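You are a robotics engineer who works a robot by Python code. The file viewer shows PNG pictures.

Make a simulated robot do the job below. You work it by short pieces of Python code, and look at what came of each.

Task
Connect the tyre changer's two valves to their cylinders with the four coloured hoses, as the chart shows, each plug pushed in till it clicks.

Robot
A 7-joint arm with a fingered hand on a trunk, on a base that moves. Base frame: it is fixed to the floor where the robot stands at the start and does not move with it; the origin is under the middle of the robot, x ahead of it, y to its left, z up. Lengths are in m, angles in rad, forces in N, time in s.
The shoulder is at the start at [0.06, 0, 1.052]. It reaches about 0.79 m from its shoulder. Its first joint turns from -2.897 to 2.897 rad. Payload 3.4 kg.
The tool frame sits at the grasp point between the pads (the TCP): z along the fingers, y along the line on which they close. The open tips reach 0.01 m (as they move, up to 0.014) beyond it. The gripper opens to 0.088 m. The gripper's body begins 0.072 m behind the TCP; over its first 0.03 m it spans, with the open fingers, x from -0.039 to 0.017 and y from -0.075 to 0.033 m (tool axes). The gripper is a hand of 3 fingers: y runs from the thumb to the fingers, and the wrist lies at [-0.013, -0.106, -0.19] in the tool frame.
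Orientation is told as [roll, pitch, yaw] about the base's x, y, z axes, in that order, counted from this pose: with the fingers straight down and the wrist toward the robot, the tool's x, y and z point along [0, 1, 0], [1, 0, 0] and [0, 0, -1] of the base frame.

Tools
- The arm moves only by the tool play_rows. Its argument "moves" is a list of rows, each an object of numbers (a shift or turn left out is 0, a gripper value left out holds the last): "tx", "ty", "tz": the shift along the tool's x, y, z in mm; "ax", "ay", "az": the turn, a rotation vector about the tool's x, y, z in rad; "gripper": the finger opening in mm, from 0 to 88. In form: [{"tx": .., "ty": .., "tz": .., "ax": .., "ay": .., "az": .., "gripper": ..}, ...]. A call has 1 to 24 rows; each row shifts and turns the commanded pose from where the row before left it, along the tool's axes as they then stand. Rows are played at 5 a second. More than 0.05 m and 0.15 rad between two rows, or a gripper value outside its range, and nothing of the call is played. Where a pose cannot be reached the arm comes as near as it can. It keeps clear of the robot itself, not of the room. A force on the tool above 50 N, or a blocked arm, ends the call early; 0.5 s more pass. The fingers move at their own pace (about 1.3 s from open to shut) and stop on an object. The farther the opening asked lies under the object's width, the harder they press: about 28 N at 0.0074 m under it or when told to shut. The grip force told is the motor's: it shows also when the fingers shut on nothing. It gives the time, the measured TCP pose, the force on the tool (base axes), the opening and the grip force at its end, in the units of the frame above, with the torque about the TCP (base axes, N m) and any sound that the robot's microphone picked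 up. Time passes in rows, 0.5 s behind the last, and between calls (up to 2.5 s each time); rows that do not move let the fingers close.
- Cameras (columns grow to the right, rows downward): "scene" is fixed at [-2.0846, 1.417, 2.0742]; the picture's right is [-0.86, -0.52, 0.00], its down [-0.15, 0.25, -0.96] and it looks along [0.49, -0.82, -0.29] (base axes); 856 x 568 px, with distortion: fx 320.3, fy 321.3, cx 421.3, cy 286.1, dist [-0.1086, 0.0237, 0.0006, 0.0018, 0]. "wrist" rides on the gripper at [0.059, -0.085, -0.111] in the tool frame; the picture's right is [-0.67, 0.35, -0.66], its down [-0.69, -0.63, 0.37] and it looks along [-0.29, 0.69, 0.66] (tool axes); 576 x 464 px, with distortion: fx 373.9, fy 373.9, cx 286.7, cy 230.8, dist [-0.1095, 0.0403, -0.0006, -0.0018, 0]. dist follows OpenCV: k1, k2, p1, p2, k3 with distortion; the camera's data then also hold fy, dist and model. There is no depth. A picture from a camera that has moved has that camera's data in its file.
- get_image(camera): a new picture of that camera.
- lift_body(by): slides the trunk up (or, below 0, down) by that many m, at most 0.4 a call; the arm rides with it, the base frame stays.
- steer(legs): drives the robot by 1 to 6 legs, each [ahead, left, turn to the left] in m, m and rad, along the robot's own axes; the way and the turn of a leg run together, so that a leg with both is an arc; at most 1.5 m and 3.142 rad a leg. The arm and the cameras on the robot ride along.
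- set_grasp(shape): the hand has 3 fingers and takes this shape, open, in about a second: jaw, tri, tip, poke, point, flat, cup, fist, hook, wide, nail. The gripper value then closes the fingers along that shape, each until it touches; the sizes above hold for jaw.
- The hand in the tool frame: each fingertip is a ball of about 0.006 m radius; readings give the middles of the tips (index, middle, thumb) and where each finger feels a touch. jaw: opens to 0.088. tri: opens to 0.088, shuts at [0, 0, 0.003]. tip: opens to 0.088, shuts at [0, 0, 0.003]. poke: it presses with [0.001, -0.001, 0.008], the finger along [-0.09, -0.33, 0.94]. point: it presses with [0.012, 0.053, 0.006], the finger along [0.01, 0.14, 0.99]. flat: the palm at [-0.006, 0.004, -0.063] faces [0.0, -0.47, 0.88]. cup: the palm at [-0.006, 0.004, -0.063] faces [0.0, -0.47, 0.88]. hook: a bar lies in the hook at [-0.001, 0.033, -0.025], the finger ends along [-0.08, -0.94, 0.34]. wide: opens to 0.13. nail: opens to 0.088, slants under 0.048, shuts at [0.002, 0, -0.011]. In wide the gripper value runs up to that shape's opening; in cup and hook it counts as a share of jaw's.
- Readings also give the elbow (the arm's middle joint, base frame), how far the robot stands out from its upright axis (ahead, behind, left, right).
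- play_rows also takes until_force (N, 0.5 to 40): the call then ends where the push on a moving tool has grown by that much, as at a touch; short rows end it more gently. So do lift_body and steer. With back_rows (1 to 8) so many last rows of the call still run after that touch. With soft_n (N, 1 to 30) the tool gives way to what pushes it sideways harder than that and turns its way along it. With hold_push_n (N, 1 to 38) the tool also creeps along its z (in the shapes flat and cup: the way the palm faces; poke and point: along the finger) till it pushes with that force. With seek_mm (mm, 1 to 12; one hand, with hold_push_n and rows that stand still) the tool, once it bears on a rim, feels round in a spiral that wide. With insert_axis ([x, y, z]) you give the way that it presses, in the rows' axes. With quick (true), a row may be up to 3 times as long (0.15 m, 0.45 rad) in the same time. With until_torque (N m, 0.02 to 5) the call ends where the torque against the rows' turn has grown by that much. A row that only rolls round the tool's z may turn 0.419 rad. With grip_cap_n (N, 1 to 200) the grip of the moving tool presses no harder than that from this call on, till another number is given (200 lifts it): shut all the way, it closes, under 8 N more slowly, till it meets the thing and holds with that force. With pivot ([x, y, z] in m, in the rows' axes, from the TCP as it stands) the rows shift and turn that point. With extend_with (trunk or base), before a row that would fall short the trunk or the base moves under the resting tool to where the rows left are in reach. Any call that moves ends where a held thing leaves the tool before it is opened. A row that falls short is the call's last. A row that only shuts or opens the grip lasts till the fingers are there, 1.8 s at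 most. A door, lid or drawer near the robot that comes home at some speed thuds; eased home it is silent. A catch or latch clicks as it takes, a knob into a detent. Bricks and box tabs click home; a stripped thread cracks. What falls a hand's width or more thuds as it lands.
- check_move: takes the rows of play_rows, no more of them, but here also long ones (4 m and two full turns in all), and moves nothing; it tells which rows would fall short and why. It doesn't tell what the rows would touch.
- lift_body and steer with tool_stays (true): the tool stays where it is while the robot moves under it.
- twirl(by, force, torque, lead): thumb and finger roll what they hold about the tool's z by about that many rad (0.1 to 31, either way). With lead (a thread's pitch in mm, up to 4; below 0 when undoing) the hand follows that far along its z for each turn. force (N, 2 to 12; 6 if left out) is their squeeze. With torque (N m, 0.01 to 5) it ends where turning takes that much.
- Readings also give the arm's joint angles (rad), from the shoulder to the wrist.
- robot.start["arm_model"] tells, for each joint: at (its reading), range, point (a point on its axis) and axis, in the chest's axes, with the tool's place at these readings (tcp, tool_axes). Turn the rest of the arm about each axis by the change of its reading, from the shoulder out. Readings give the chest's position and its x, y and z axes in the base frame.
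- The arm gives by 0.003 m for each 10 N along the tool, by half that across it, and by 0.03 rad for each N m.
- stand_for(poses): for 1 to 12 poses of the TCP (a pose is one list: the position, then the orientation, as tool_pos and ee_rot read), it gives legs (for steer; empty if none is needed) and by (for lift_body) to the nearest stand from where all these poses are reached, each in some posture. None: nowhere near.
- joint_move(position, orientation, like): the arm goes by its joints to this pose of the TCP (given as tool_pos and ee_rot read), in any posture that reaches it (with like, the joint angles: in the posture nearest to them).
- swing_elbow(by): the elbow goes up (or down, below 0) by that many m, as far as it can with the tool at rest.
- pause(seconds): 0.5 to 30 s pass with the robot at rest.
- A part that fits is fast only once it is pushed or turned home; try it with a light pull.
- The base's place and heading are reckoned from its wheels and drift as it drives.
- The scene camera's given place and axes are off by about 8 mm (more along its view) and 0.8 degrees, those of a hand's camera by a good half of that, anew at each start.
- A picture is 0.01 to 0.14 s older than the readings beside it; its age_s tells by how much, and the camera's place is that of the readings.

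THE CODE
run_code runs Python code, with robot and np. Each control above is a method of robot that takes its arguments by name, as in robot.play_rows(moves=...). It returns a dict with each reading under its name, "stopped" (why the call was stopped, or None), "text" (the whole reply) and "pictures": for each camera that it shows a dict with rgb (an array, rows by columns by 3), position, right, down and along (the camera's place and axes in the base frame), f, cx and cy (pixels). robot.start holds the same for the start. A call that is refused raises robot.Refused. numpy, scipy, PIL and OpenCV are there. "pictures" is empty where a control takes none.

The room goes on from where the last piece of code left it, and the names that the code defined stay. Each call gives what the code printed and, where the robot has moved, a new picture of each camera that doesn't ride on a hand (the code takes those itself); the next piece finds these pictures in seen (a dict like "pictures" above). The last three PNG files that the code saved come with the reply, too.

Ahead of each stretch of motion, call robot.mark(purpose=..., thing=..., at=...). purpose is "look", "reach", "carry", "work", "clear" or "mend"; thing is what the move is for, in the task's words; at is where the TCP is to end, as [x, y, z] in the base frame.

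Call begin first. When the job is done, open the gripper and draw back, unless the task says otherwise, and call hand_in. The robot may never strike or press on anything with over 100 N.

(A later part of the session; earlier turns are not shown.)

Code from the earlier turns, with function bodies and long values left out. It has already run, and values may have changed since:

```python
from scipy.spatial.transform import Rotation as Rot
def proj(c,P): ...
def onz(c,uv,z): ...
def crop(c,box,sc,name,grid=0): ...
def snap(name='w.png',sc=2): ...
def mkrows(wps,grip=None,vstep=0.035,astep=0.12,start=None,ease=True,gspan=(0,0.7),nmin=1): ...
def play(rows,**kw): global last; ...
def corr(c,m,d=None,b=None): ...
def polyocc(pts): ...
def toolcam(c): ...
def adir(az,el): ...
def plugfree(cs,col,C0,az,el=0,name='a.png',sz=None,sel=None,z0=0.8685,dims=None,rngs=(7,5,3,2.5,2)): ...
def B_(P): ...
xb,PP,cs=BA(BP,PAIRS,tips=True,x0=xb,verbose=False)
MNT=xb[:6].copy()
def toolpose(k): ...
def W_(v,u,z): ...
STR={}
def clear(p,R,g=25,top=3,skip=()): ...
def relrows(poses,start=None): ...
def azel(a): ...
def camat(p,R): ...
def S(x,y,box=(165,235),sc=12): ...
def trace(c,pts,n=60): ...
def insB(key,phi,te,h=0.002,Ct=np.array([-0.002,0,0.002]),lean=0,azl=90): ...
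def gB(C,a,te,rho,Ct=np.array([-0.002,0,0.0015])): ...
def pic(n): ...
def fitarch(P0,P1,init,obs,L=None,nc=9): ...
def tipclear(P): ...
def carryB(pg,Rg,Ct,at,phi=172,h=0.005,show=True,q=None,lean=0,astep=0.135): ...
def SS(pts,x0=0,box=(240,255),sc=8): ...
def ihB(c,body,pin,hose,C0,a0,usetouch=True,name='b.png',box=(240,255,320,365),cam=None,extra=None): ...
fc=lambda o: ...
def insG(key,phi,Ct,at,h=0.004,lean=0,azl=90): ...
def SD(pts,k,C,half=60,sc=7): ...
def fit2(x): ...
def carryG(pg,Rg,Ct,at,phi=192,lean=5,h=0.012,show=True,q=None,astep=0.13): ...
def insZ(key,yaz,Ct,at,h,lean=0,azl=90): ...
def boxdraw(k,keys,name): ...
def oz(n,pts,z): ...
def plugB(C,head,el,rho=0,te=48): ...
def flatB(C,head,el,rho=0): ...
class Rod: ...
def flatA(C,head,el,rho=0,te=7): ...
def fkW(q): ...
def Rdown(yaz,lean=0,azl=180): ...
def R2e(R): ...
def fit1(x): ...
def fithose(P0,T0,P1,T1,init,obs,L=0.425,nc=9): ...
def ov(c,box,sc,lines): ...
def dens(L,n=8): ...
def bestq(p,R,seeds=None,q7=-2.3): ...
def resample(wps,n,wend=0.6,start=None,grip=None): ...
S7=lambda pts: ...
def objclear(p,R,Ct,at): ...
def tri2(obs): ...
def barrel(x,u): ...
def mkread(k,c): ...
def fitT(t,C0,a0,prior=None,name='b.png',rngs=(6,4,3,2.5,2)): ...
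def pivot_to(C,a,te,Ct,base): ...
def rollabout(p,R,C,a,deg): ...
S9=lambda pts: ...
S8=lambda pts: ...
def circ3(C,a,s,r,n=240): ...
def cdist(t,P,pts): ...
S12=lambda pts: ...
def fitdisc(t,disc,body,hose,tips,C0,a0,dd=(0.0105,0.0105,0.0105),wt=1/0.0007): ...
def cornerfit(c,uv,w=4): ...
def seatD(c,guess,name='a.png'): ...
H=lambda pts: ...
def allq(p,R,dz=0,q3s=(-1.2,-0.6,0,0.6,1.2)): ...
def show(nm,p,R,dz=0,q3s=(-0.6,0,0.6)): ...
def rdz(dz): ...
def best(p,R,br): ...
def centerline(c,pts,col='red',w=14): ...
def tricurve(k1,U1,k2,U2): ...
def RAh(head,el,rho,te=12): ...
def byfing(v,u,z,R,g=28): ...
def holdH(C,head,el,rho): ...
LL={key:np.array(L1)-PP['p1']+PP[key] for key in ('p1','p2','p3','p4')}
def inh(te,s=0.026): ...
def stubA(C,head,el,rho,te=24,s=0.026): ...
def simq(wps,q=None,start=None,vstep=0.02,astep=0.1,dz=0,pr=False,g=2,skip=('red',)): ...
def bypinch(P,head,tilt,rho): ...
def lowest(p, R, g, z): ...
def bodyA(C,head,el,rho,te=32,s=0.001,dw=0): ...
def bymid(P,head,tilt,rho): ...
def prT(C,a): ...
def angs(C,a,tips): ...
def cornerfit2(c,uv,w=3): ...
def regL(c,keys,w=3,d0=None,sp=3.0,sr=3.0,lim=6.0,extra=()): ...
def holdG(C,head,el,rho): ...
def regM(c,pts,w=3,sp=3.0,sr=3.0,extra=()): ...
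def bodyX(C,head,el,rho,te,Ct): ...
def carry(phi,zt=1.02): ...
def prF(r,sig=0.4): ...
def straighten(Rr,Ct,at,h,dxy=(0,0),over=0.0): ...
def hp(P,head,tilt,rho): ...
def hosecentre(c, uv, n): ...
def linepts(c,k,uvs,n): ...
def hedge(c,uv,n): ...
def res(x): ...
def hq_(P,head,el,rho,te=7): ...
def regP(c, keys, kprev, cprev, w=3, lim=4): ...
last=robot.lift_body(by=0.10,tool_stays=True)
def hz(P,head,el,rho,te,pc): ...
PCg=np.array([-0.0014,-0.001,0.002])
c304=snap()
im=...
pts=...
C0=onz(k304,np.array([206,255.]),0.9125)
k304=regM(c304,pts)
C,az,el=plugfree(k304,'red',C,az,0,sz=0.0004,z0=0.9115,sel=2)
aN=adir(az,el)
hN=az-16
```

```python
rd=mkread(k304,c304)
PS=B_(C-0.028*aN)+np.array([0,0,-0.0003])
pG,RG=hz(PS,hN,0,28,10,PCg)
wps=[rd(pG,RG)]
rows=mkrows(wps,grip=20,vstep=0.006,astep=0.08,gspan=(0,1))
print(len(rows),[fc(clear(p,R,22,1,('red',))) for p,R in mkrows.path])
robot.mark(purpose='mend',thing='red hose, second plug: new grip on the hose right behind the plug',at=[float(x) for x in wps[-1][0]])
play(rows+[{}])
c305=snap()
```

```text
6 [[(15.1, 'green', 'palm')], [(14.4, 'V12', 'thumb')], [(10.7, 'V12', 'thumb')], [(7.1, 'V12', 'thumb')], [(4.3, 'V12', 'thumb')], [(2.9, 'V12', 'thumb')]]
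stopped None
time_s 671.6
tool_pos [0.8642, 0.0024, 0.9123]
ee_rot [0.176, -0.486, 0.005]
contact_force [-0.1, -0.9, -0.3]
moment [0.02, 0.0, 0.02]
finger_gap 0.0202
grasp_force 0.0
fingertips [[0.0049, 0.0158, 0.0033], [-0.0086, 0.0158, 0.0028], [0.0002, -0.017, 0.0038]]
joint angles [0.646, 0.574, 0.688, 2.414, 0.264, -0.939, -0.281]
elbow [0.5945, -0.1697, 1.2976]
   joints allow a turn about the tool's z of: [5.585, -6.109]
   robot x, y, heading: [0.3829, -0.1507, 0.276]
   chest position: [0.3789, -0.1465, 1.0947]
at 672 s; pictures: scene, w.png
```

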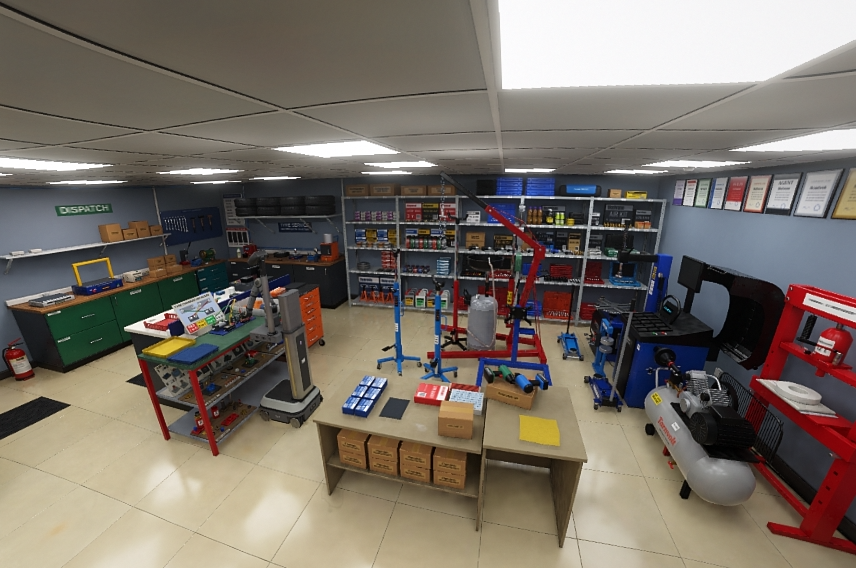

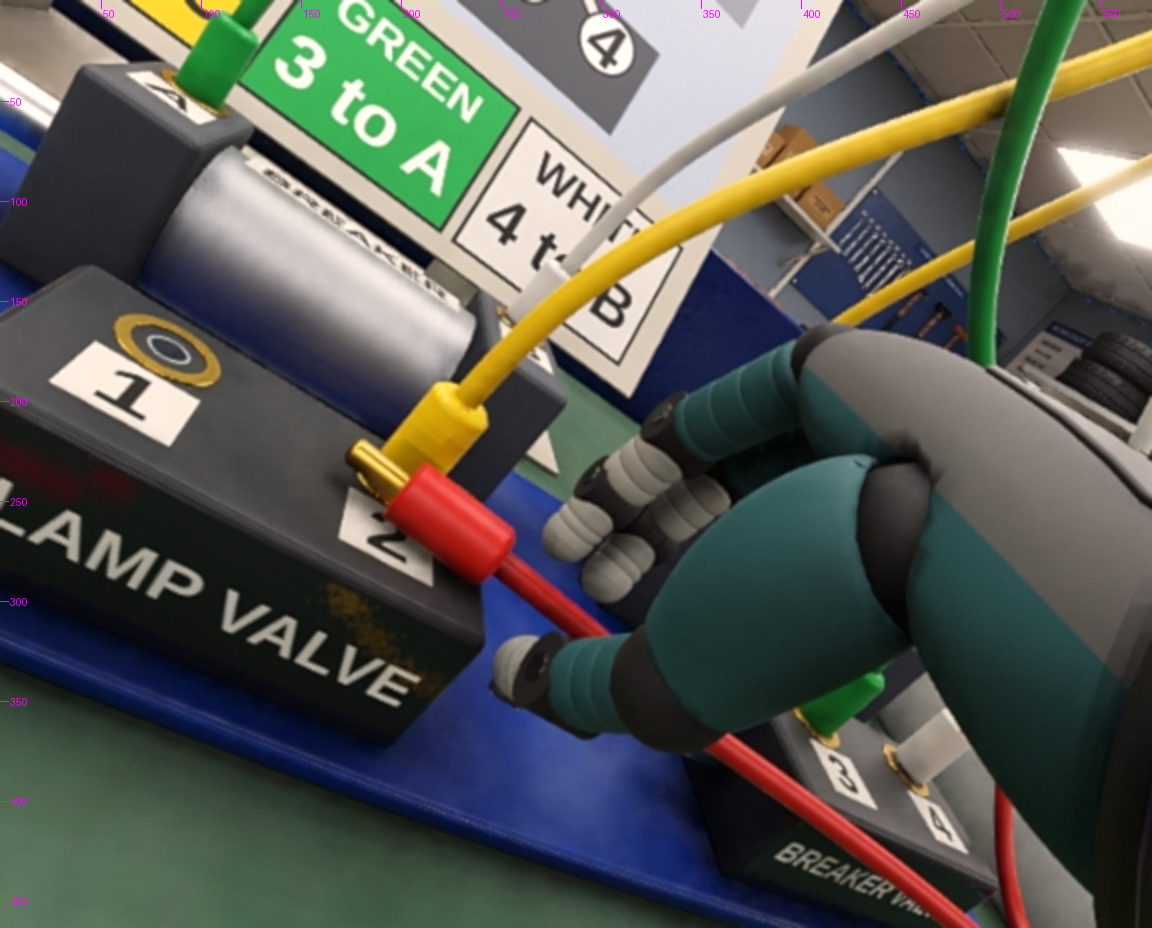

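```python
pts={('p1',0):(48,381),('p1',1):(96,340),('p1',2):(201,401),('p1',3):(170,446),('p2',0):(338,537),('p2',1):(349,487),('p2',3):(433,587),('p3',0):(840,793),('p3',3):(878,811),('p4',3):(967,855)}
k305=regM(c305,pts)
k305['occ']=polyocc([(244,318),(300,316),(380,380),(240,380)])
C5,az5,el5=plugfree(k305,'red',C,az,0,sz=0.0004,z0=0.9115,sel=2)
print(B_(C5),az5-16,el5)
C6,az6,el6=plugfree([k304,k305],'red',C,az,0,name=None)
print(B_(C6),az6-16,el6)
pr_,Rr_=toolpose(k305)
for CC,aa in ((C5,adir(az5,el5)),(C6,adir(az6,el6))):
    Ct=Rr_.T@(CC-pr_); at=Rr_.T@aa
    print((Ct*1e3).round(1),at.round(3))
    for x in (0.005,0,-0.0014,-0.0095):
        s=(Ct[0]-x)/at[0]; print('  s',round(s*1e3,1),((Ct-s*at)*1e3).round(1))
t=toolcam(c305)
Ct=Rr_.T@(C5-pr_); at=Rr_.T@adir(az5,el5)
ov(t,(200,220,400,400),6,[([Ct-s*at for s in np.arange(0,0.1,0.005)],'blue'),(last['fingertips'],'cyan')]).save('b.png')
```

```text
d [-0.4  0.4 -1.  -1.  -0.5 -2.4] res [ 0.5  0.2 -0.5 -0.5  0.  -0.1  0.7  0.8  0.4  0.1 -1.1 -1.1 -0.2  0.7 -2.2 -2.4  1.1  1.1  1.3  1.2] tool-read [ 0.6 -0.9  0.2]
plug [0.8636 0.0296 0.9118] az 87.4 el -0.9 err 0.239 []
[ 0.8383 -0.2096  0.9118] 71.36401794044124 -0.9029294061192992
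plug [0.8653 0.0288 0.911 ] az 91.7 el 1.4 err 0.349 []
[ 0.8397 -0.2108  0.911 ] 75.65912922390002 1.410428447884369
[27.4 -1.4  4.9] [0.977 0.037 0.21 ]
  s 22.9 [ 5.  -2.3  0. ]
  s 28.1 [ 0.  -2.5 -1. ]
  s 29.5 [-1.4 -2.5 -1.3]
  s 37.8 [-9.5 -2.8 -3.1]
[26.4 -0.4  6.2] [ 0.99  -0.011  0.141]
  s 21.7 [ 5.  -0.1  3.2]
  s 26.7 [ 0.  -0.1  2.4]
  s 28.1 [-1.4 -0.1  2.2]
  s 36.3 [-9.5  0.   1.1]
at 672 s; pictures: a.png, b.png
```

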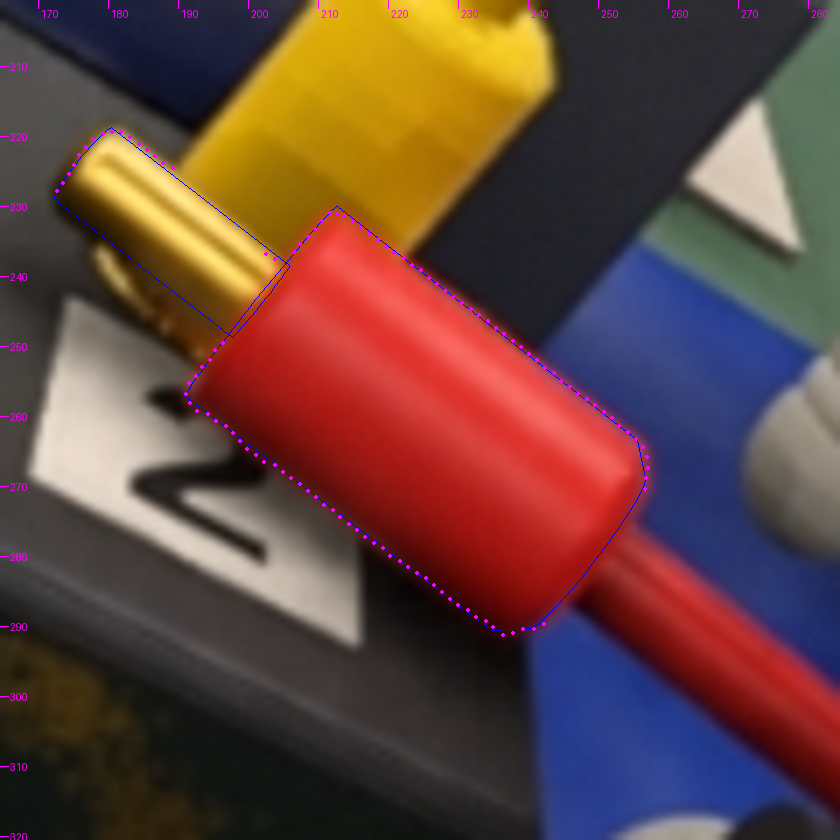

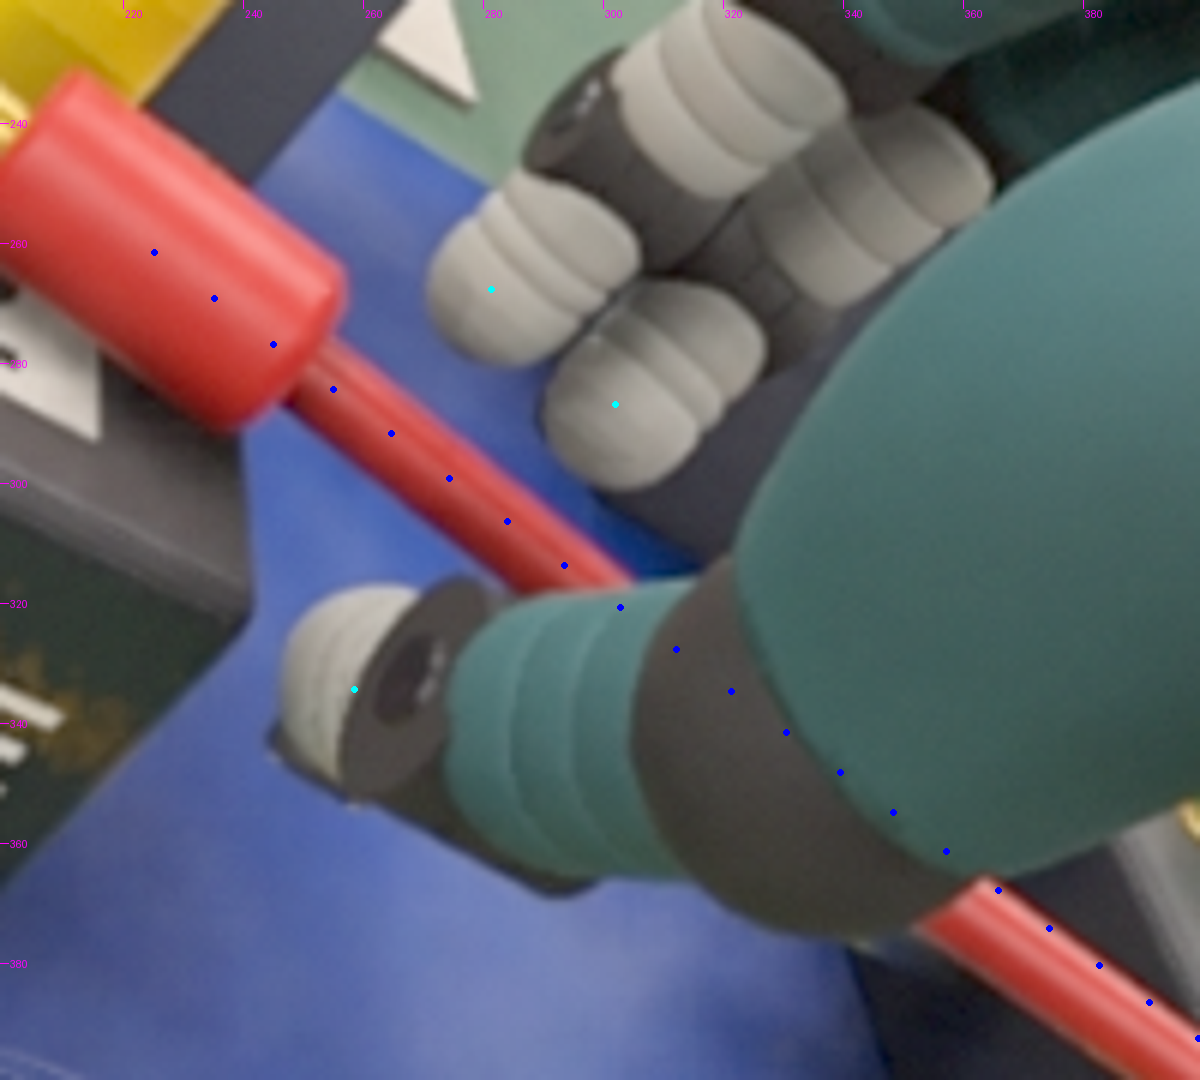

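```python
def centre(c,P0,a,ss):
    out=[]
    for s in ss:
        u=proj(c,P0-s*a); d=proj(c,P0-(s+0.002)*a)-u; d/=np.linalg.norm(d); n=np.array([-d[1],d[0]])
        uv,w=hedge(c,u,n); out.append((uv,w))
    return out
res={}
for nm,k in (('304',k304),('305',k305)):
    L=centre(k,C5,adir(az5+1,0),[0.016,0.02,0.024,0.028,0.031])
    res[nm]=L
    for uv,w in L:
        P=onz(k,uv,0.9115); print(nm,uv.round(1),round(w,1),B_(P),((Rr_.T@(P-pr_))*1e3).round(1), 'diam',round(w/374*((P-k['position'])@k['along'])*1e3,2))
for k in (k304,k305):
    Cx,azx,elx=plugfree(k,'red',C5,az5,0,sz=0.0001,z0=0.9115,sel=0.1,name=None); print(B_(Cx),azx-16, ((Rr_.T@(Cx-0.028*adir(azx,0)-pr_))*1e3).round(1))
```

```text
304 [229.4 278.2] 13.6 [ 0.834  -0.2249  0.9115] [11.7 -1.6  2.4] diam 6.02
304 [235.5 284.7] 13.7 [ 0.8324 -0.2287  0.9115] [ 7.7 -2.1  1.4] diam 6.03
304 [241.8 291.1] 13.7 [ 0.8311 -0.2325  0.9115] [ 3.8 -2.3  0.6] diam 6.01
304 [248.  297.7] 13.8 [ 0.8296 -0.2363  0.9115] [-0.1 -2.6 -0.2] diam 6.02
304 [252.7 302.6] 13.7 [ 0.8285 -0.2391  0.9115] [-3.  -2.9 -0.9] diam 5.96
305 [256.6 286.1] 15.0 [ 0.834  -0.2252  0.9115] [11.5 -1.6  2.4] diam 6.05
305 [264.3 292.1] 14.7 [ 0.8327 -0.2289  0.9115] [ 7.6 -1.8  1.6] diam 5.94
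305 [271.7 298.3] 14.7 [ 0.8312 -0.2326  0.9115] [ 3.7 -2.1  0.7] diam 5.96
305 [279.2 304.3] 14.5 [ 0.8298 -0.2363  0.9115] [-0.2 -2.4 -0.1] diam 5.89
305 [284.8 308.7] 14.3 [ 0.8288 -0.2392  0.9115] [-3.1 -2.6 -0.7] diam 5.82
plug [0.8643 0.0283 0.9115] az 88.8 el 0.0 err 0.298 []
[ 0.8386 -0.211   0.9115] 72.76570153602677 [-1.5 -1.7  0. ]
plug [0.8642 0.0296 0.9115] az 88.8 el -0.0 err 0.266 []
[ 0.8389 -0.2097  0.9115] 72.80685912214705 [-0.1 -1.7  0.2]
at 672 s; pictures: none, as the robot has not moved
```

```python
rd=mkread(k305,c305)
P1=onz(k305,res['305'][0][0],0.9115); P2=onz(k305,res['305'][4][0],0.9115)
aS=(P1-P2)/np.linalg.norm(P1-P2); print(azel(aS))
CN=W_(0.8387,-0.2102,0.9115)
Pq=onz(k305,res['305'][3][0],0.9115); s_q=(CN-Pq)@aS; print(s_q)
Pp=Pq-(0.028-s_q)*aS
pG,RG=hz(B_(Pp),71.5,0,28,9,[-0.0014,-0.0015,0.0013])
print(Rr_.T@(pG-pr_)*1e3,np.degrees(Rot.from_matrix(Rr_.T@RG).as_rotvec()),fc(clear(pG,RG,20,2,('red',))))
rows=relrows([rd(pG,RG)])
robot.mark(purpose='mend',thing='red hose, second plug: new grip on the hose right behind the plug',at=[float(x) for x in rd(pG,RG)[0]])
play(rows+[{}])
c306=snap(None)
t=toolcam(c306)
k306=regM(c306,{key:tuple(proj(corr(c306,MNT,np.array([-0.4,0.4,-1,-1,-0.5,-2.4])),LL[key[0]][key[1]])*2+0.5) for key in pts})
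pr6,Rr6=toolpose(k306)
for uv,w in centre(k306,CN,aS,[0.016,0.02,0.024,0.028,0.031]):
    P=onz(k306,uv,0.9115); print(uv.round(1),round(w,1),B_(P),((Rr6.T@(P-pr6))*1e3).round(1))
crop(c306,(150,200,400,400),4,'w.png',20)
```

```text
(70, 0)
0.027602383412815065
[ 0.86725994 -0.89741206 -1.47372227] [-0.51546777 -2.28279208  2.36053069] [(2.3, 'V12', 'thumb'), (22.2, 'green', 'palm')]
stopped None
time_s 672.5
tool_pos [0.8625, 0.0034, 0.913]
ee_rot [0.158, -0.485, -0.047]
contact_force [-0.2, -0.4, -0.1]
moment [-0.02, -0.01, -0.01]
finger_gap 0.0202
grasp_force 0.1
fingertips [[0.0049, 0.0158, 0.0033], [-0.0086, 0.0158, 0.0028], [0.0002, -0.017, 0.0038]]
joint angles [0.597, 0.567, 0.693, 2.41, 0.389, -0.977, -0.319]
elbow [0.5949, -0.1595, 1.3012]
   joints allow a turn about the tool's z of: [5.585, -6.109]
   robot x, y, heading: [0.3829, -0.1507, 0.276]
   chest position: [0.3789, -0.1465, 1.0947]
d [-1.  -0.4 -0.2  2.3  0.2  1.1] res [ 0.1  0.4 -0.5 -0.5 -0.3 -0.1  0.6  0.5  0.6  0.  -0.8 -1.6  0.4  0.8 -0.6  0.  -0.3  0.1  0.3  0.2] tool-read [ 1.  -1.7  0.5]
[256.8 288.3] 14.8 [ 0.8336 -0.2254  0.9115] [10.6 -1.8  3.1]
[264.4 294.3] 14.6 [ 0.8322 -0.2292  0.9115] [ 6.7 -1.9  2.4]
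[271.9 300.2] 14.5 [ 0.8307 -0.2329  0.9115] [ 2.8 -2.1  1.7]
[279.4 306. ] 14.3 [ 0.8294 -0.2367  0.9115] [-1.2 -2.2  1. ]
[285.  310.3] 13.8 [ 0.8284 -0.2396  0.9115] [-4.2 -2.2  0.5]
at 672 s; pictures: scene, w.png
```

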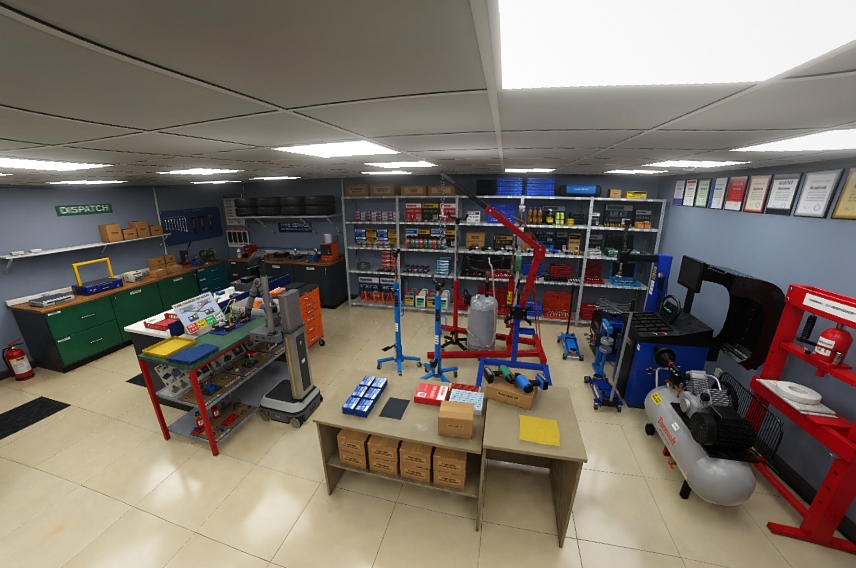

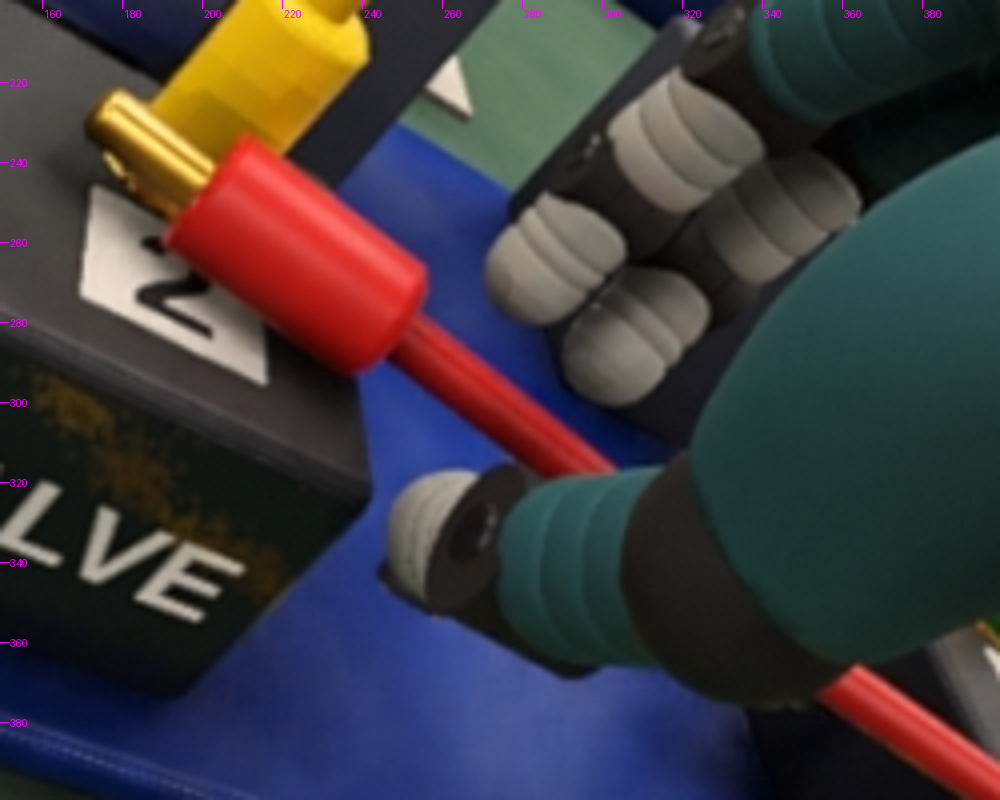

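```python
play([{'gripper':0.0},{},{},{},{}],grip_cap_n=7)
c307=snap(None)
crop(c307,(150,200,400,400),4,'w.png',20)
```

```text
stopped None
time_s 674.2
tool_pos [0.8624, 0.0035, 0.9135]
ee_rot [0.158, -0.485, -0.047]
contact_force [-0.3, 0.3, 1.1]
moment [0.03, -0.01, 0.02]
finger_gap 0.0001
grasp_force 7.0
fingertips [[0.0055, 0.006, 0.0039], [-0.0089, 0.0051, 0.0045], [0.0001, -0.0103, 0.0037]]
joint angles [0.597, 0.565, 0.695, 2.41, 0.389, -0.976, -0.318]
elbow [0.5968, -0.162, 1.2999]
   mean force: [-0.13, -0.28, 0.58]
   joints allow a turn about the tool's z of: [5.585, -6.109]
   robot x, y, heading: [0.3829, -0.1507, 0.276]
   chest position: [0.3788, -0.1465, 1.0947]
at 674 s; pictures: scene, w.png
```

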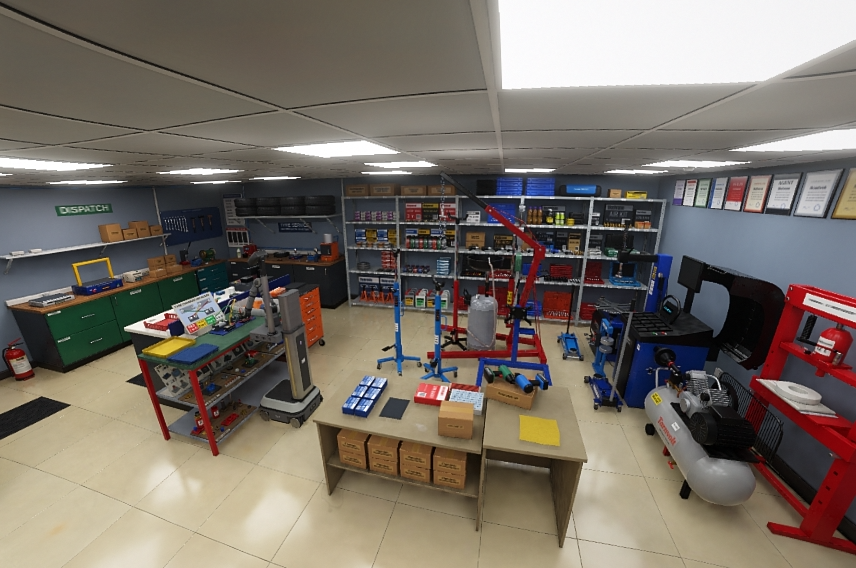

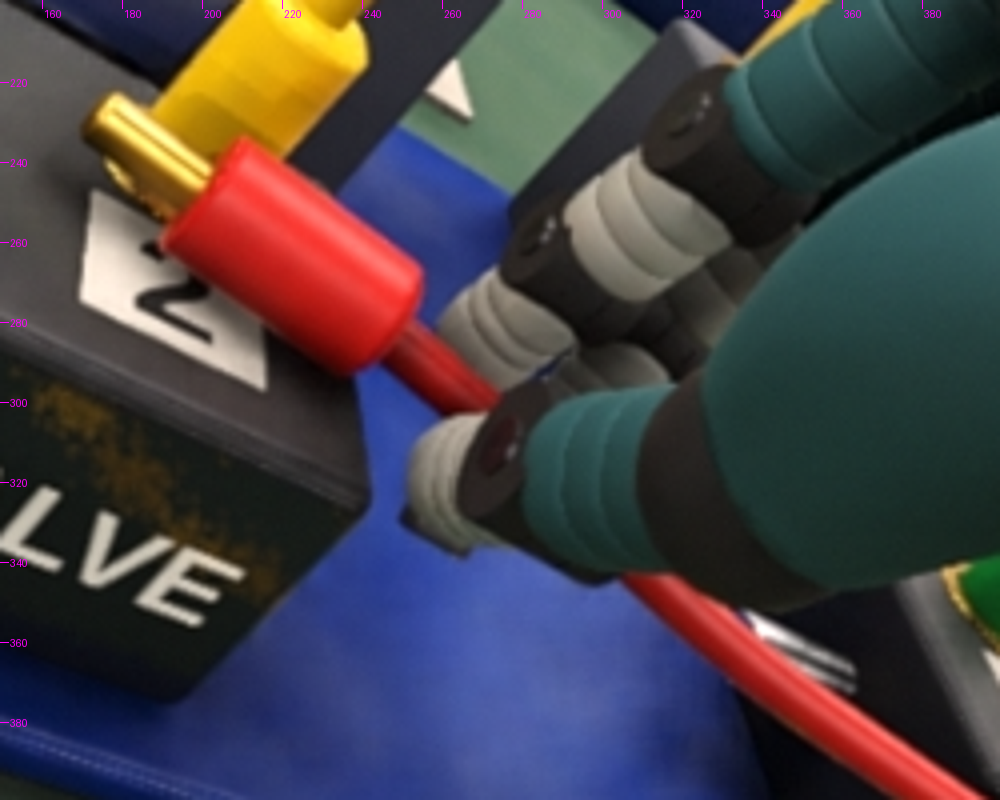

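```python
print(last['text'])
t=toolcam(c307); t['occ']=polyocc([(252,305),(259,278),(275,262),(330,240),(400,300),(330,360),(250,340)])
pr6,Rr6=toolpose(k306)
Ct0=Rr6.T@(CN-pr6); at0=Rr6.T@aS
print(Ct0*1e3,at0)
def prS(y0=-0.0023,sig=0.4,sa=2.0,ay=0.0):
    def f(C,a):
        s=(C[0]-0.002)/a[0]; P=C-s*a
        return np.array([(P[1]-y0)*1e3/sig, np.degrees(a[1]-ay)/sa])
    return f
CtH,atH=fitT(t,Ct0,at0,prior=prS())
s=(CtH[0]-0.002)/atH[0]; print(s,(CtH-s*atH)*1e3)
Cw=pr6+Rr6@CtH; print(B_(Cw),azel(Rr6@atH))
rd=mkread(k306,c306)
def path1(phi,h):
    return [holdG((0.834,-0.211,0.926),71.5,0,32),holdG((0.815,-0.205,0.955),72,-5,58),holdG((0.803,-0.185,0.975),70,-40,72),holdG((0.812,-0.16,0.985),68,-72,80),insG('p1',phi,CtH,atH,0.04),insG('p1',phi,CtH,atH,h)]
wp=path1(155,0.012)
for p,R in wp: print(B_(p),[azel(R[:,i]) for i in range(3)],fc(clear(p,R,6,2,('red',))))
simq([rd(*w) for w in wp],pr=True,g=6)
```

```text
time_s: 674.2
tool_pos: [0.8624, 0.0035, 0.9135]
ee_rot: [0.158, -0.485, -0.047]
contact_force: [-0.3, 0.3, 1.1]
mean force: [-0.13, -0.28, 0.58]
moment: [0.03, -0.01, 0.02]
finger_gap: 0.0001
grasp_force: 7.0
shape: jaw
fingertips: [[0.0055, 0.006, 0.0039], [-0.0089, 0.0051, 0.0045], [0.0001, -0.0103, 0.0037]]
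joint angles: [0.597, 0.565, 0.695, 2.41, 0.389, -0.976, -0.318]
elbow: [0.5968, -0.162, 1.2999]
joints allow a turn about the tool's z of: [5.585, -6.109]
trunk travel left (down, up): [-0.568, 0.022]
robot x, y, heading: [0.3829, -0.1507, 0.276]
stands out: [0.528, 0.273, 0.261, 0.277]
chest position: [0.3788, -0.1465, 1.0947]
chest axes: [[0.9613, 0.2756, 0.0004], [-0.2756, 0.9613, -0.0004], [-0.0005, 0.0003, 1.0]]
[26.5128347  -1.85388174  5.63809451] [0.98467867 0.02341555 0.17279939]
C [27.2 -2.3  5.6] a [0.98  0.003 0.198] te 11.4 err 0.228
0.02569096587796394 [ 2.         -2.40314706  0.54538794]
[ 0.8385 -0.2094  0.9114] (70, -2)
[ 0.8271 -0.2379  0.9274] [(78, 10), (-18, 32), (2, -56)] [(13.9, 'V12', 'thumb'), (20.2, 'green', 'palm')]
[ 0.8076 -0.2315  0.9595] [(82, 1), (-10, 58), (-8, -32)] [(26.4, 'green', 'middle'), (31.7, 'yellow', 'index')]
[ 0.7968 -0.2038  0.9946] [(84, -36), (43, 47), (-23, -21)] [(36.6, 'yellow', 'middle'), (41.1, 'table', 'cam')]
[ 0.8099 -0.1659  1.0121] [(98, -67), (58, 18), (-28, -14)] [(45.2, 'yellow', 'thumb'), (54.6, 'green', 'middle')]
[ 0.8567 -0.1462  0.9966] [(156, -79), (65, 0), (-25, -11)] [(42.4, 'yellow', 'thumb'), (48.9, 'green', 'middle')]
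[ 0.8567 -0.1462  0.9686] [(156, -79), (65, 0), (-25, -11)] [(39.0, 'yellow', 'thumb'), (43.8, 'table', 'cam')]
[ 0.8279 -0.2357  0.9211] [ 0.62  0.55  0.7   2.44  0.33 -1.01 -0.28] 0.0 [(8.0, 'V12', 'thumb'), (21.3, 'green', 'palm')]
[ 0.8245 -0.2357  0.931 ] [ 0.62  0.55  0.69  2.48  0.27 -1.11 -0.25] 0.0 [(15.6, 'V12', 'thumb'), (23.6, 'yellow', 'indexP')]
[ 0.8204 -0.2345  0.9391] [ 0.6   0.58  0.67  2.51  0.23 -1.25 -0.26] 0.0 [(22.2, 'yellow', 'index'), (22.5, 'V12', 'thumb')]
[ 0.8161 -0.233   0.9456] [ 0.57  0.63  0.64  2.53  0.18 -1.4  -0.28] 0.0 [(23.1, 'yellow', 'index'), (27.3, 'green', 'middleP')]
[ 0.8119 -0.2316  0.9512] [ 0.53  0.68  0.61  2.54  0.13 -1.55 -0.31] 0.0 [(26.0, 'yellow', 'index'), (27.8, 'green', 'middle')]
[ 0.8082 -0.2302  0.9566] [ 0.49  0.74  0.56  2.53  0.07 -1.69 -0.33] 0.0 [(27.7, 'green', 'middle'), (29.8, 'yellow', 'index')]
[ 0.8051 -0.2287  0.9623] [ 0.46  0.74  0.53  2.54  0.05 -1.75 -0.39] 0.0 [(28.1, 'green', 'middle'), (32.1, 'yellow', 'index')]
[ 0.8022 -0.226   0.9681] [ 0.43  0.72  0.52  2.55  0.06 -1.76 -0.46] 0.0 [(29.1, 'green', 'middle'), (33.6, 'yellow', 'index')]
[ 0.7996 -0.2223  0.9737] [ 0.4   0.69  0.51  2.57  0.07 -1.76 -0.54] 1.1 [(30.9, 'green', 'middle'), (35.4, 'yellow', 'index')]
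[ 0.7975 -0.2178  0.9791] [ 0.37  0.66  0.5   2.57  0.07 -1.77 -0.62] 5.8 [(34.4, 'green', 'middle'), (36.7, 'yellow', 'index')]
[ 0.796  -0.213   0.9842] [ 0.34  0.64  0.49  2.57  0.08 -1.76 -0.7 ] 9.4 [(37.5, 'yellow', 'index'), (38.9, 'green', 'middle')]
[ 0.7954 -0.208   0.9888] [ 0.31  0.62  0.48  2.57  0.09 -1.76 -0.78] 11.5 [(38.3, 'yellow', 'index'), (42.8, 'green', 'middle')]
[ 0.7958 -0.2032  0.993 ] [ 0.28  0.6   0.47  2.57  0.09 -1.75 -0.87] 12.1 [(37.8, 'yellow', 'middle'), (41.3, 'table', 'cam')]
[ 0.7971 -0.1985  0.9968] [ 0.25  0.56  0.47  2.57  0.1  -1.7  -0.95] 14.3 [(36.5, 'yellow', 'middle'), (42.7, 'table', 'cam')]
[ 0.7988 -0.1931  1.0007] [ 0.23  0.51  0.47  2.57  0.11 -1.64 -1.02] 16.5 [(35.9, 'yellow', 'middle'), (46.3, 'table', 'cam')]
[ 0.8008 -0.1869  1.0045] [ 0.21  0.47  0.47  2.57  0.13 -1.57 -1.1 ] 17.1 [(36.5, 'yellow', 'middle'), (48.1, 'green', 'middle')]
[ 0.8031 -0.1803  1.0078] [ 0.19  0.43  0.47  2.57  0.15 -1.5  -1.18] 15.7 [(38.7, 'yellow', 'middle'), (49.9, 'green', 'middle')]
[ 0.8057 -0.1733  1.0102] [ 0.17  0.39  0.48  2.57  0.17 -1.44 -1.27] 12.2 [(42.5, 'yellow', 'middle'), (52.3, 'green', 'middle')]
[ 0.8084 -0.1661  1.0114] [ 0.14  0.37  0.48  2.57  0.19 -1.37 -1.36] 6.6 [(46.4, 'yellow', 'thumb'), (55.5, 'green', 'middle')]
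[ 0.8155 -0.1586  1.0107] [ 0.13  0.36  0.47  2.55  0.19 -1.29 -1.44] 0.0 [(46.1, 'yellow', 'thumb'), (57.9, 'green', 'middle')]
[ 0.8329 -0.1513  1.0074] [ 0.12  0.38  0.45  2.48  0.16 -1.2  -1.52] 0.0 [(42.7, 'yellow', 'thumb'), (54.6, 'green', 'middle')]
[ 0.85   -0.1459  1.0018] [ 0.11  0.4   0.43  2.41  0.13 -1.11 -1.6 ] 0.0 [(43.5, 'yellow', 'thumb'), (49.6, 'green', 'middle')]
[ 0.856  -0.1443  0.9941] [ 0.1   0.42  0.41  2.39  0.1  -1.06 -1.66] 0.0 [(44.0, 'yellow', 'thumb'), (51.4, 'green', 'middle')]
[ 0.856  -0.1443  0.9783] [ 0.09  0.49  0.4   2.37  0.08 -1.11 -1.67] 0.0 [(42.1, 'yellow', 'thumb'), (54.1, 'table', 'cam')]
[ 0.856  -0.1444  0.9678] [ 0.09  0.54  0.39  2.36  0.07 -1.14 -1.67] 0.0 [(40.8, 'yellow', 'thumb'), (43.5, 'table', 'cam')]
 n 25 min|q6| 0.98 maxdq 0.15 err 21.2 [ 0.09  0.54  0.39  2.36  0.07 -1.14 -1.67]
at 674 s; pictures: b.png
```

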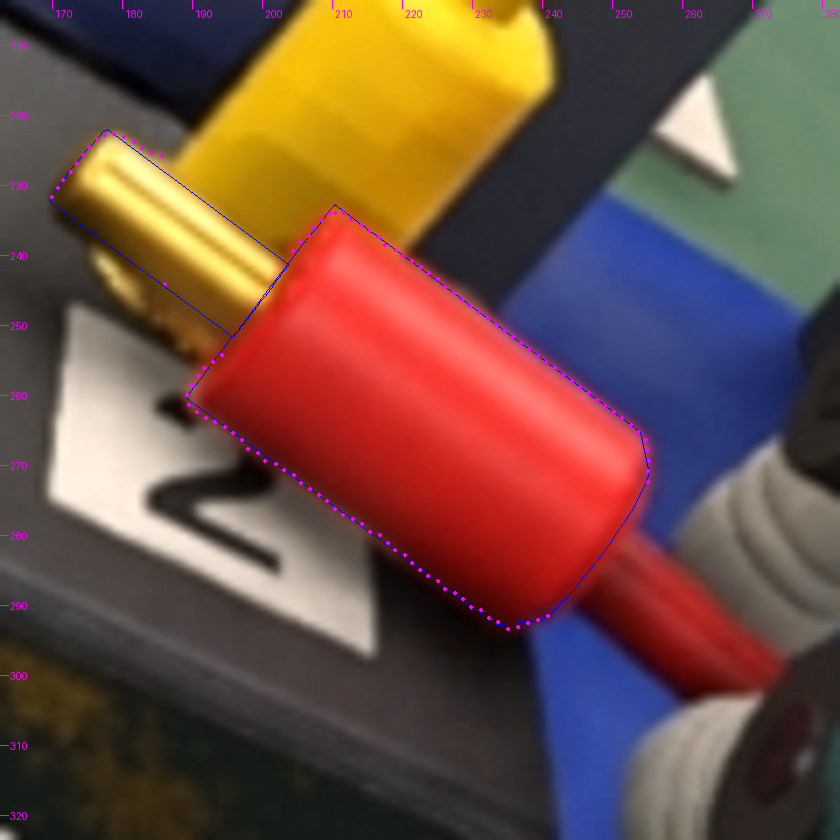

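```python
w=holdG((0.8365,-0.2095,0.922),70,-2,33)
wps=[rd(*w)]
rows=mkrows(wps,vstep=0.005,astep=0.05)
robot.mark(purpose='carry',thing='red hose, second plug, to port 1',at=[float(x) for x in wps[-1][0]])
play(rows+[{}])
c308=snap(None)
crop(c308,(150,200,400,400),4,'w.png',20)
t=toolcam(c308); t['occ']=polyocc([(252,305),(259,278),(275,262),(330,240),(400,300),(330,360),(250,340)])
C8,a8=fitT(t,CtH,atH,prior=prS())
```

```text
stopped None
time_s 675.6
tool_pos [0.8602, 0.0037, 0.9236]
ee_rot [0.148, -0.576, -0.04]
contact_force [-0.3, -0.3, 0.1]
moment [-0.03, -0.02, 0.03]
finger_gap 0.0001
grasp_force 7.0
fingertips [[0.0055, 0.006, 0.0039], [-0.0089, 0.0051, 0.0045], [0.0001, -0.0103, 0.0037]]
joint angles [0.574, 0.578, 0.684, 2.445, 0.349, -1.11, -0.302]
elbow [0.5992, -0.1552, 1.2959]
   joints allow a turn about the tool's z of: [5.585, -6.109]
   robot x, y, heading: [0.3829, -0.1507, 0.276]
   chest position: [0.3789, -0.1465, 1.0947]
C [27.1 -2.7  7.4] a [ 0.975 -0.015  0.22 ] te 12.7 err 0.261
at 676 s; pictures: scene, w.png, b.png
```

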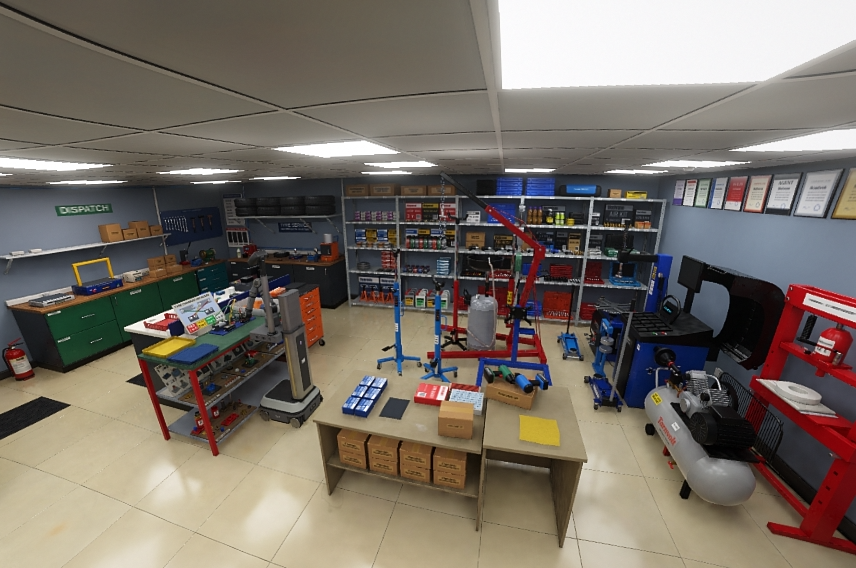

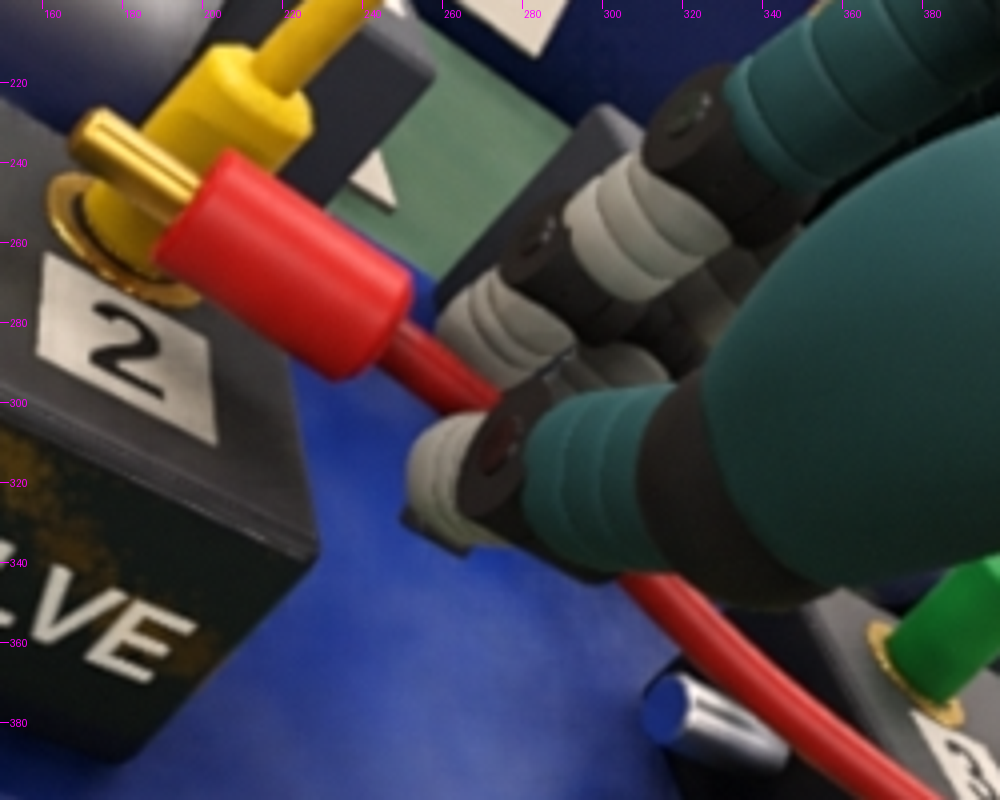

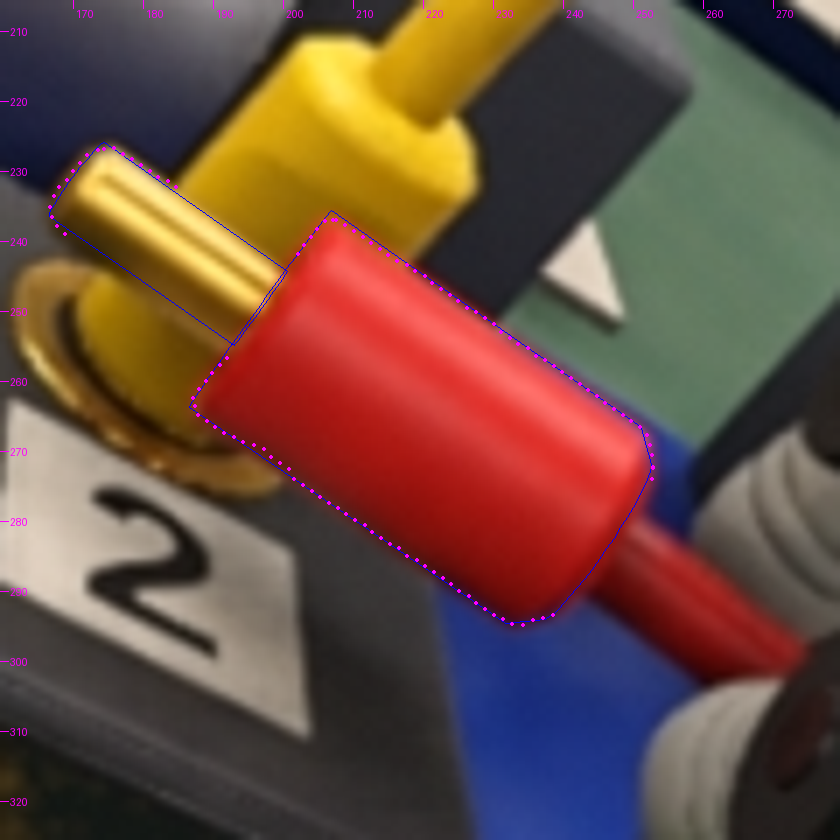

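```python
CtH,atH=C8,a8
def path2(phi,h):
    return [holdG((0.831,-0.198,0.950),71,-6,52),holdG((0.828,-0.178,0.968),70,-38,66),holdG((0.836,-0.158,0.978),68,-70,76),insG('p1',phi,CtH,atH,0.035),insG('p1',phi,CtH,atH,h)]
wp=path2(152,0.014)
for p,R in wp: print(B_(p),[azel(R[:,i]) for i in range(3)],fc(clear(p,R,6,2,('red',))))
simq([rd(*w) for w in wp],pr=True,g=6)
rows=mkrows([rd(*w) for w in wp],vstep=0.02,astep=0.1)
print(len(rows)); print(robot.check_move(moves=rows[:24])['text'])
# plug clearance to yellow
Y=STR['yellow'][0]
for p,R in mkrows.path[::2]:
    pts_=np.array([p+R@(CtH+s*atH) for s in (-0.012,0,0.012,0.024)]); s=np.linspace(0,len(Y)-1,10*len(Y)); Q=np.c_[[np.interp(s,range(len(Y)),Y[:,j]) for j in range(3)]].T
    print(round(np.linalg.norm(pts_[:,None]-Q[None],axis=2).min()*1e3-10,1),B_(pts_[-1]),end=' | ')
```

```text
[ 0.8224 -0.2243  0.9555] [(80, 3), (-13, 52), (-8, -38)] [(13.0, 'yellow', 'index'), (25.5, 'green', 'middleP')]
[ 0.8208 -0.1972  0.9873] [(83, -31), (34, 47), (-24, -26)] [(13.7, 'yellow', 'middle'), (34.7, 'green', 'middle')]
[ 0.8327 -0.1644  1.0052] [(96, -63), (53, 20), (-31, -17)] [(32.1, 'yellow', 'thumb'), (48.9, 'green', 'middle')]
[ 0.8558 -0.1458  0.9919] [(148, -77), (62, 1), (-28, -13)] [(42.6, 'yellow', 'thumb'), (52.2, 'green', 'middle')]
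[ 0.8558 -0.1458  0.9709] [(148, -77), (62, 1), (-28, -13)] [(39.9, 'yellow', 'thumb'), (47.4, 'table', 'cam')]
[ 0.8268 -0.2322  0.9283] [ 0.56  0.58  0.68  2.46  0.33 -1.17 -0.3 ] 0.0 [(11.5, 'V12', 'thumb'), (18.7, 'yellow', 'indexP')]
[ 0.8249 -0.2296  0.9369] [ 0.54  0.61  0.66  2.48  0.29 -1.29 -0.3 ] 0.0 [(15.6, 'yellow', 'index'), (18.5, 'V12', 'thumb')]
[ 0.8231 -0.2264  0.9462] [ 0.51  0.64  0.64  2.49  0.24 -1.42 -0.31] 0.0 [(13.3, 'yellow', 'index'), (26.8, 'V12', 'thumb')]
[ 0.8217 -0.2229  0.954 ] [ 0.47  0.69  0.61  2.5   0.19 -1.55 -0.33] 0.0 [(13.0, 'yellow', 'index'), (27.4, 'green', 'middleP')]
[ 0.8207 -0.2193  0.9605] [ 0.44  0.67  0.59  2.5   0.19 -1.58 -0.4 ] 0.0 [(11.6, 'yellow', 'index'), (26.3, 'green', 'middleP')]
[ 0.8198 -0.2152  0.9665] [ 0.41  0.65  0.58  2.51  0.2  -1.59 -0.48] 0.0 [(13.0, 'yellow', 'index'), (26.1, 'green', 'middle')]
[ 0.8191 -0.2109  0.9718] [ 0.37  0.63  0.57  2.51  0.21 -1.6  -0.56] 0.0 [(14.7, 'yellow', 'index'), (27.2, 'green', 'middle')]
[ 0.8187 -0.2064  0.9767] [ 0.34  0.62  0.56  2.51  0.22 -1.61 -0.65] 0.0 [(15.7, 'yellow', 'middle'), (29.4, 'green', 'middle')]
[ 0.8188 -0.2018  0.9812] [ 0.3   0.61  0.55  2.51  0.22 -1.61 -0.73] 0.0 [(15.7, 'yellow', 'middle'), (32.3, 'green', 'middle')]
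[ 0.8195 -0.1971  0.9853] [ 0.27  0.6   0.53  2.51  0.22 -1.62 -0.82] 0.0 [(15.1, 'yellow', 'middle'), (35.4, 'green', 'middle')]
[ 0.8209 -0.1924  0.9891] [ 0.25  0.57  0.52  2.51  0.23 -1.59 -0.91] 0.0 [(15.0, 'yellow', 'middle'), (38.2, 'green', 'middle')]
[ 0.8225 -0.1872  0.9932] [ 0.22  0.54  0.52  2.51  0.23 -1.54 -0.99] 0.0 [(17.0, 'yellow', 'middle'), (41.2, 'green', 'middle')]
[ 0.8244 -0.1817  0.9971] [ 0.2   0.51  0.51  2.5   0.24 -1.49 -1.08] 0.0 [(20.7, 'yellow', 'middle'), (44.4, 'green', 'middle')]
[ 0.8265 -0.176   1.0005] [ 0.18  0.48  0.51  2.5   0.25 -1.44 -1.16] 0.0 [(25.7, 'yellow', 'middle'), (46.9, 'green', 'middle')]
[ 0.8288 -0.1702  1.0031] [ 0.16  0.46  0.5   2.49  0.26 -1.4  -1.25] 0.0 [(29.9, 'yellow', 'thumb'), (48.6, 'green', 'middle')]
[ 0.8311 -0.1644  1.0044] [ 0.14  0.44  0.49  2.48  0.27 -1.35 -1.34] 0.0 [(33.0, 'yellow', 'thumb'), (50.0, 'green', 'middle')]
[ 0.8349 -0.1585  1.0041] [ 0.12  0.43  0.48  2.46  0.26 -1.29 -1.43] 0.0 [(36.0, 'yellow', 'thumb'), (51.2, 'green', 'middle')]
[ 0.8424 -0.1522  1.002 ] [ 0.11  0.43  0.47  2.43  0.24 -1.21 -1.51] 0.0 [(39.0, 'yellow', 'thumb'), (51.0, 'green', 'middle')]
[ 0.8503 -0.1468  0.9981] [ 0.09  0.43  0.45  2.4   0.22 -1.14 -1.58] 0.0 [(42.6, 'yellow', 'thumb'), (50.8, 'green', 'middle')]
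[ 0.8549 -0.144   0.9925] [ 0.08  0.44  0.44  2.38  0.2  -1.08 -1.66] 0.0 [(44.4, 'yellow', 'thumb'), (52.7, 'green', 'middle')]
[ 0.8551 -0.1439  0.9807] [ 0.08  0.48  0.42  2.37  0.18 -1.1  -1.68] 0.0 [(43.1, 'yellow', 'thumb'), (57.5, 'y2plug', 'thumb')]
[ 0.855  -0.144   0.9701] [ 0.07  0.53  0.41  2.36  0.17 -1.14 -1.68] 0.0 [(41.6, 'yellow', 'thumb'), (47.0, 'table', 'cam')]
 n 22 min|q6| 1.08 maxdq 0.13 err 0.0 [ 0.07  0.53  0.41  2.36  0.17 -1.14 -1.68]
22
every row is in reach
fingertips at the last pose, as now bent (base frame): [[0.865, 0.102, 0.966], [0.869, 0.1, 0.979], [0.863, 0.086, 0.97]]
8.6 [ 0.8432 -0.1832  0.9221] | 13.0 [ 0.8394 -0.1774  0.9387] | 16.2 [ 0.8366 -0.1711  0.9484] | 20.1 [ 0.834  -0.1656  0.9509] | 22.7 [ 0.833  -0.1609  0.9521] | 25.4 [ 0.8338 -0.1574  0.9527] | 29.8 [ 0.8348 -0.1537  0.9544] | 35.7 [ 0.8366 -0.1503  0.9556] | 42.1 [ 0.8399 -0.1473  0.9535] | 47.4 [ 0.852  -0.1442  0.9461] | 43.2 [ 0.855  -0.1467  0.9287] |
at 676 s; pictures: scene
```

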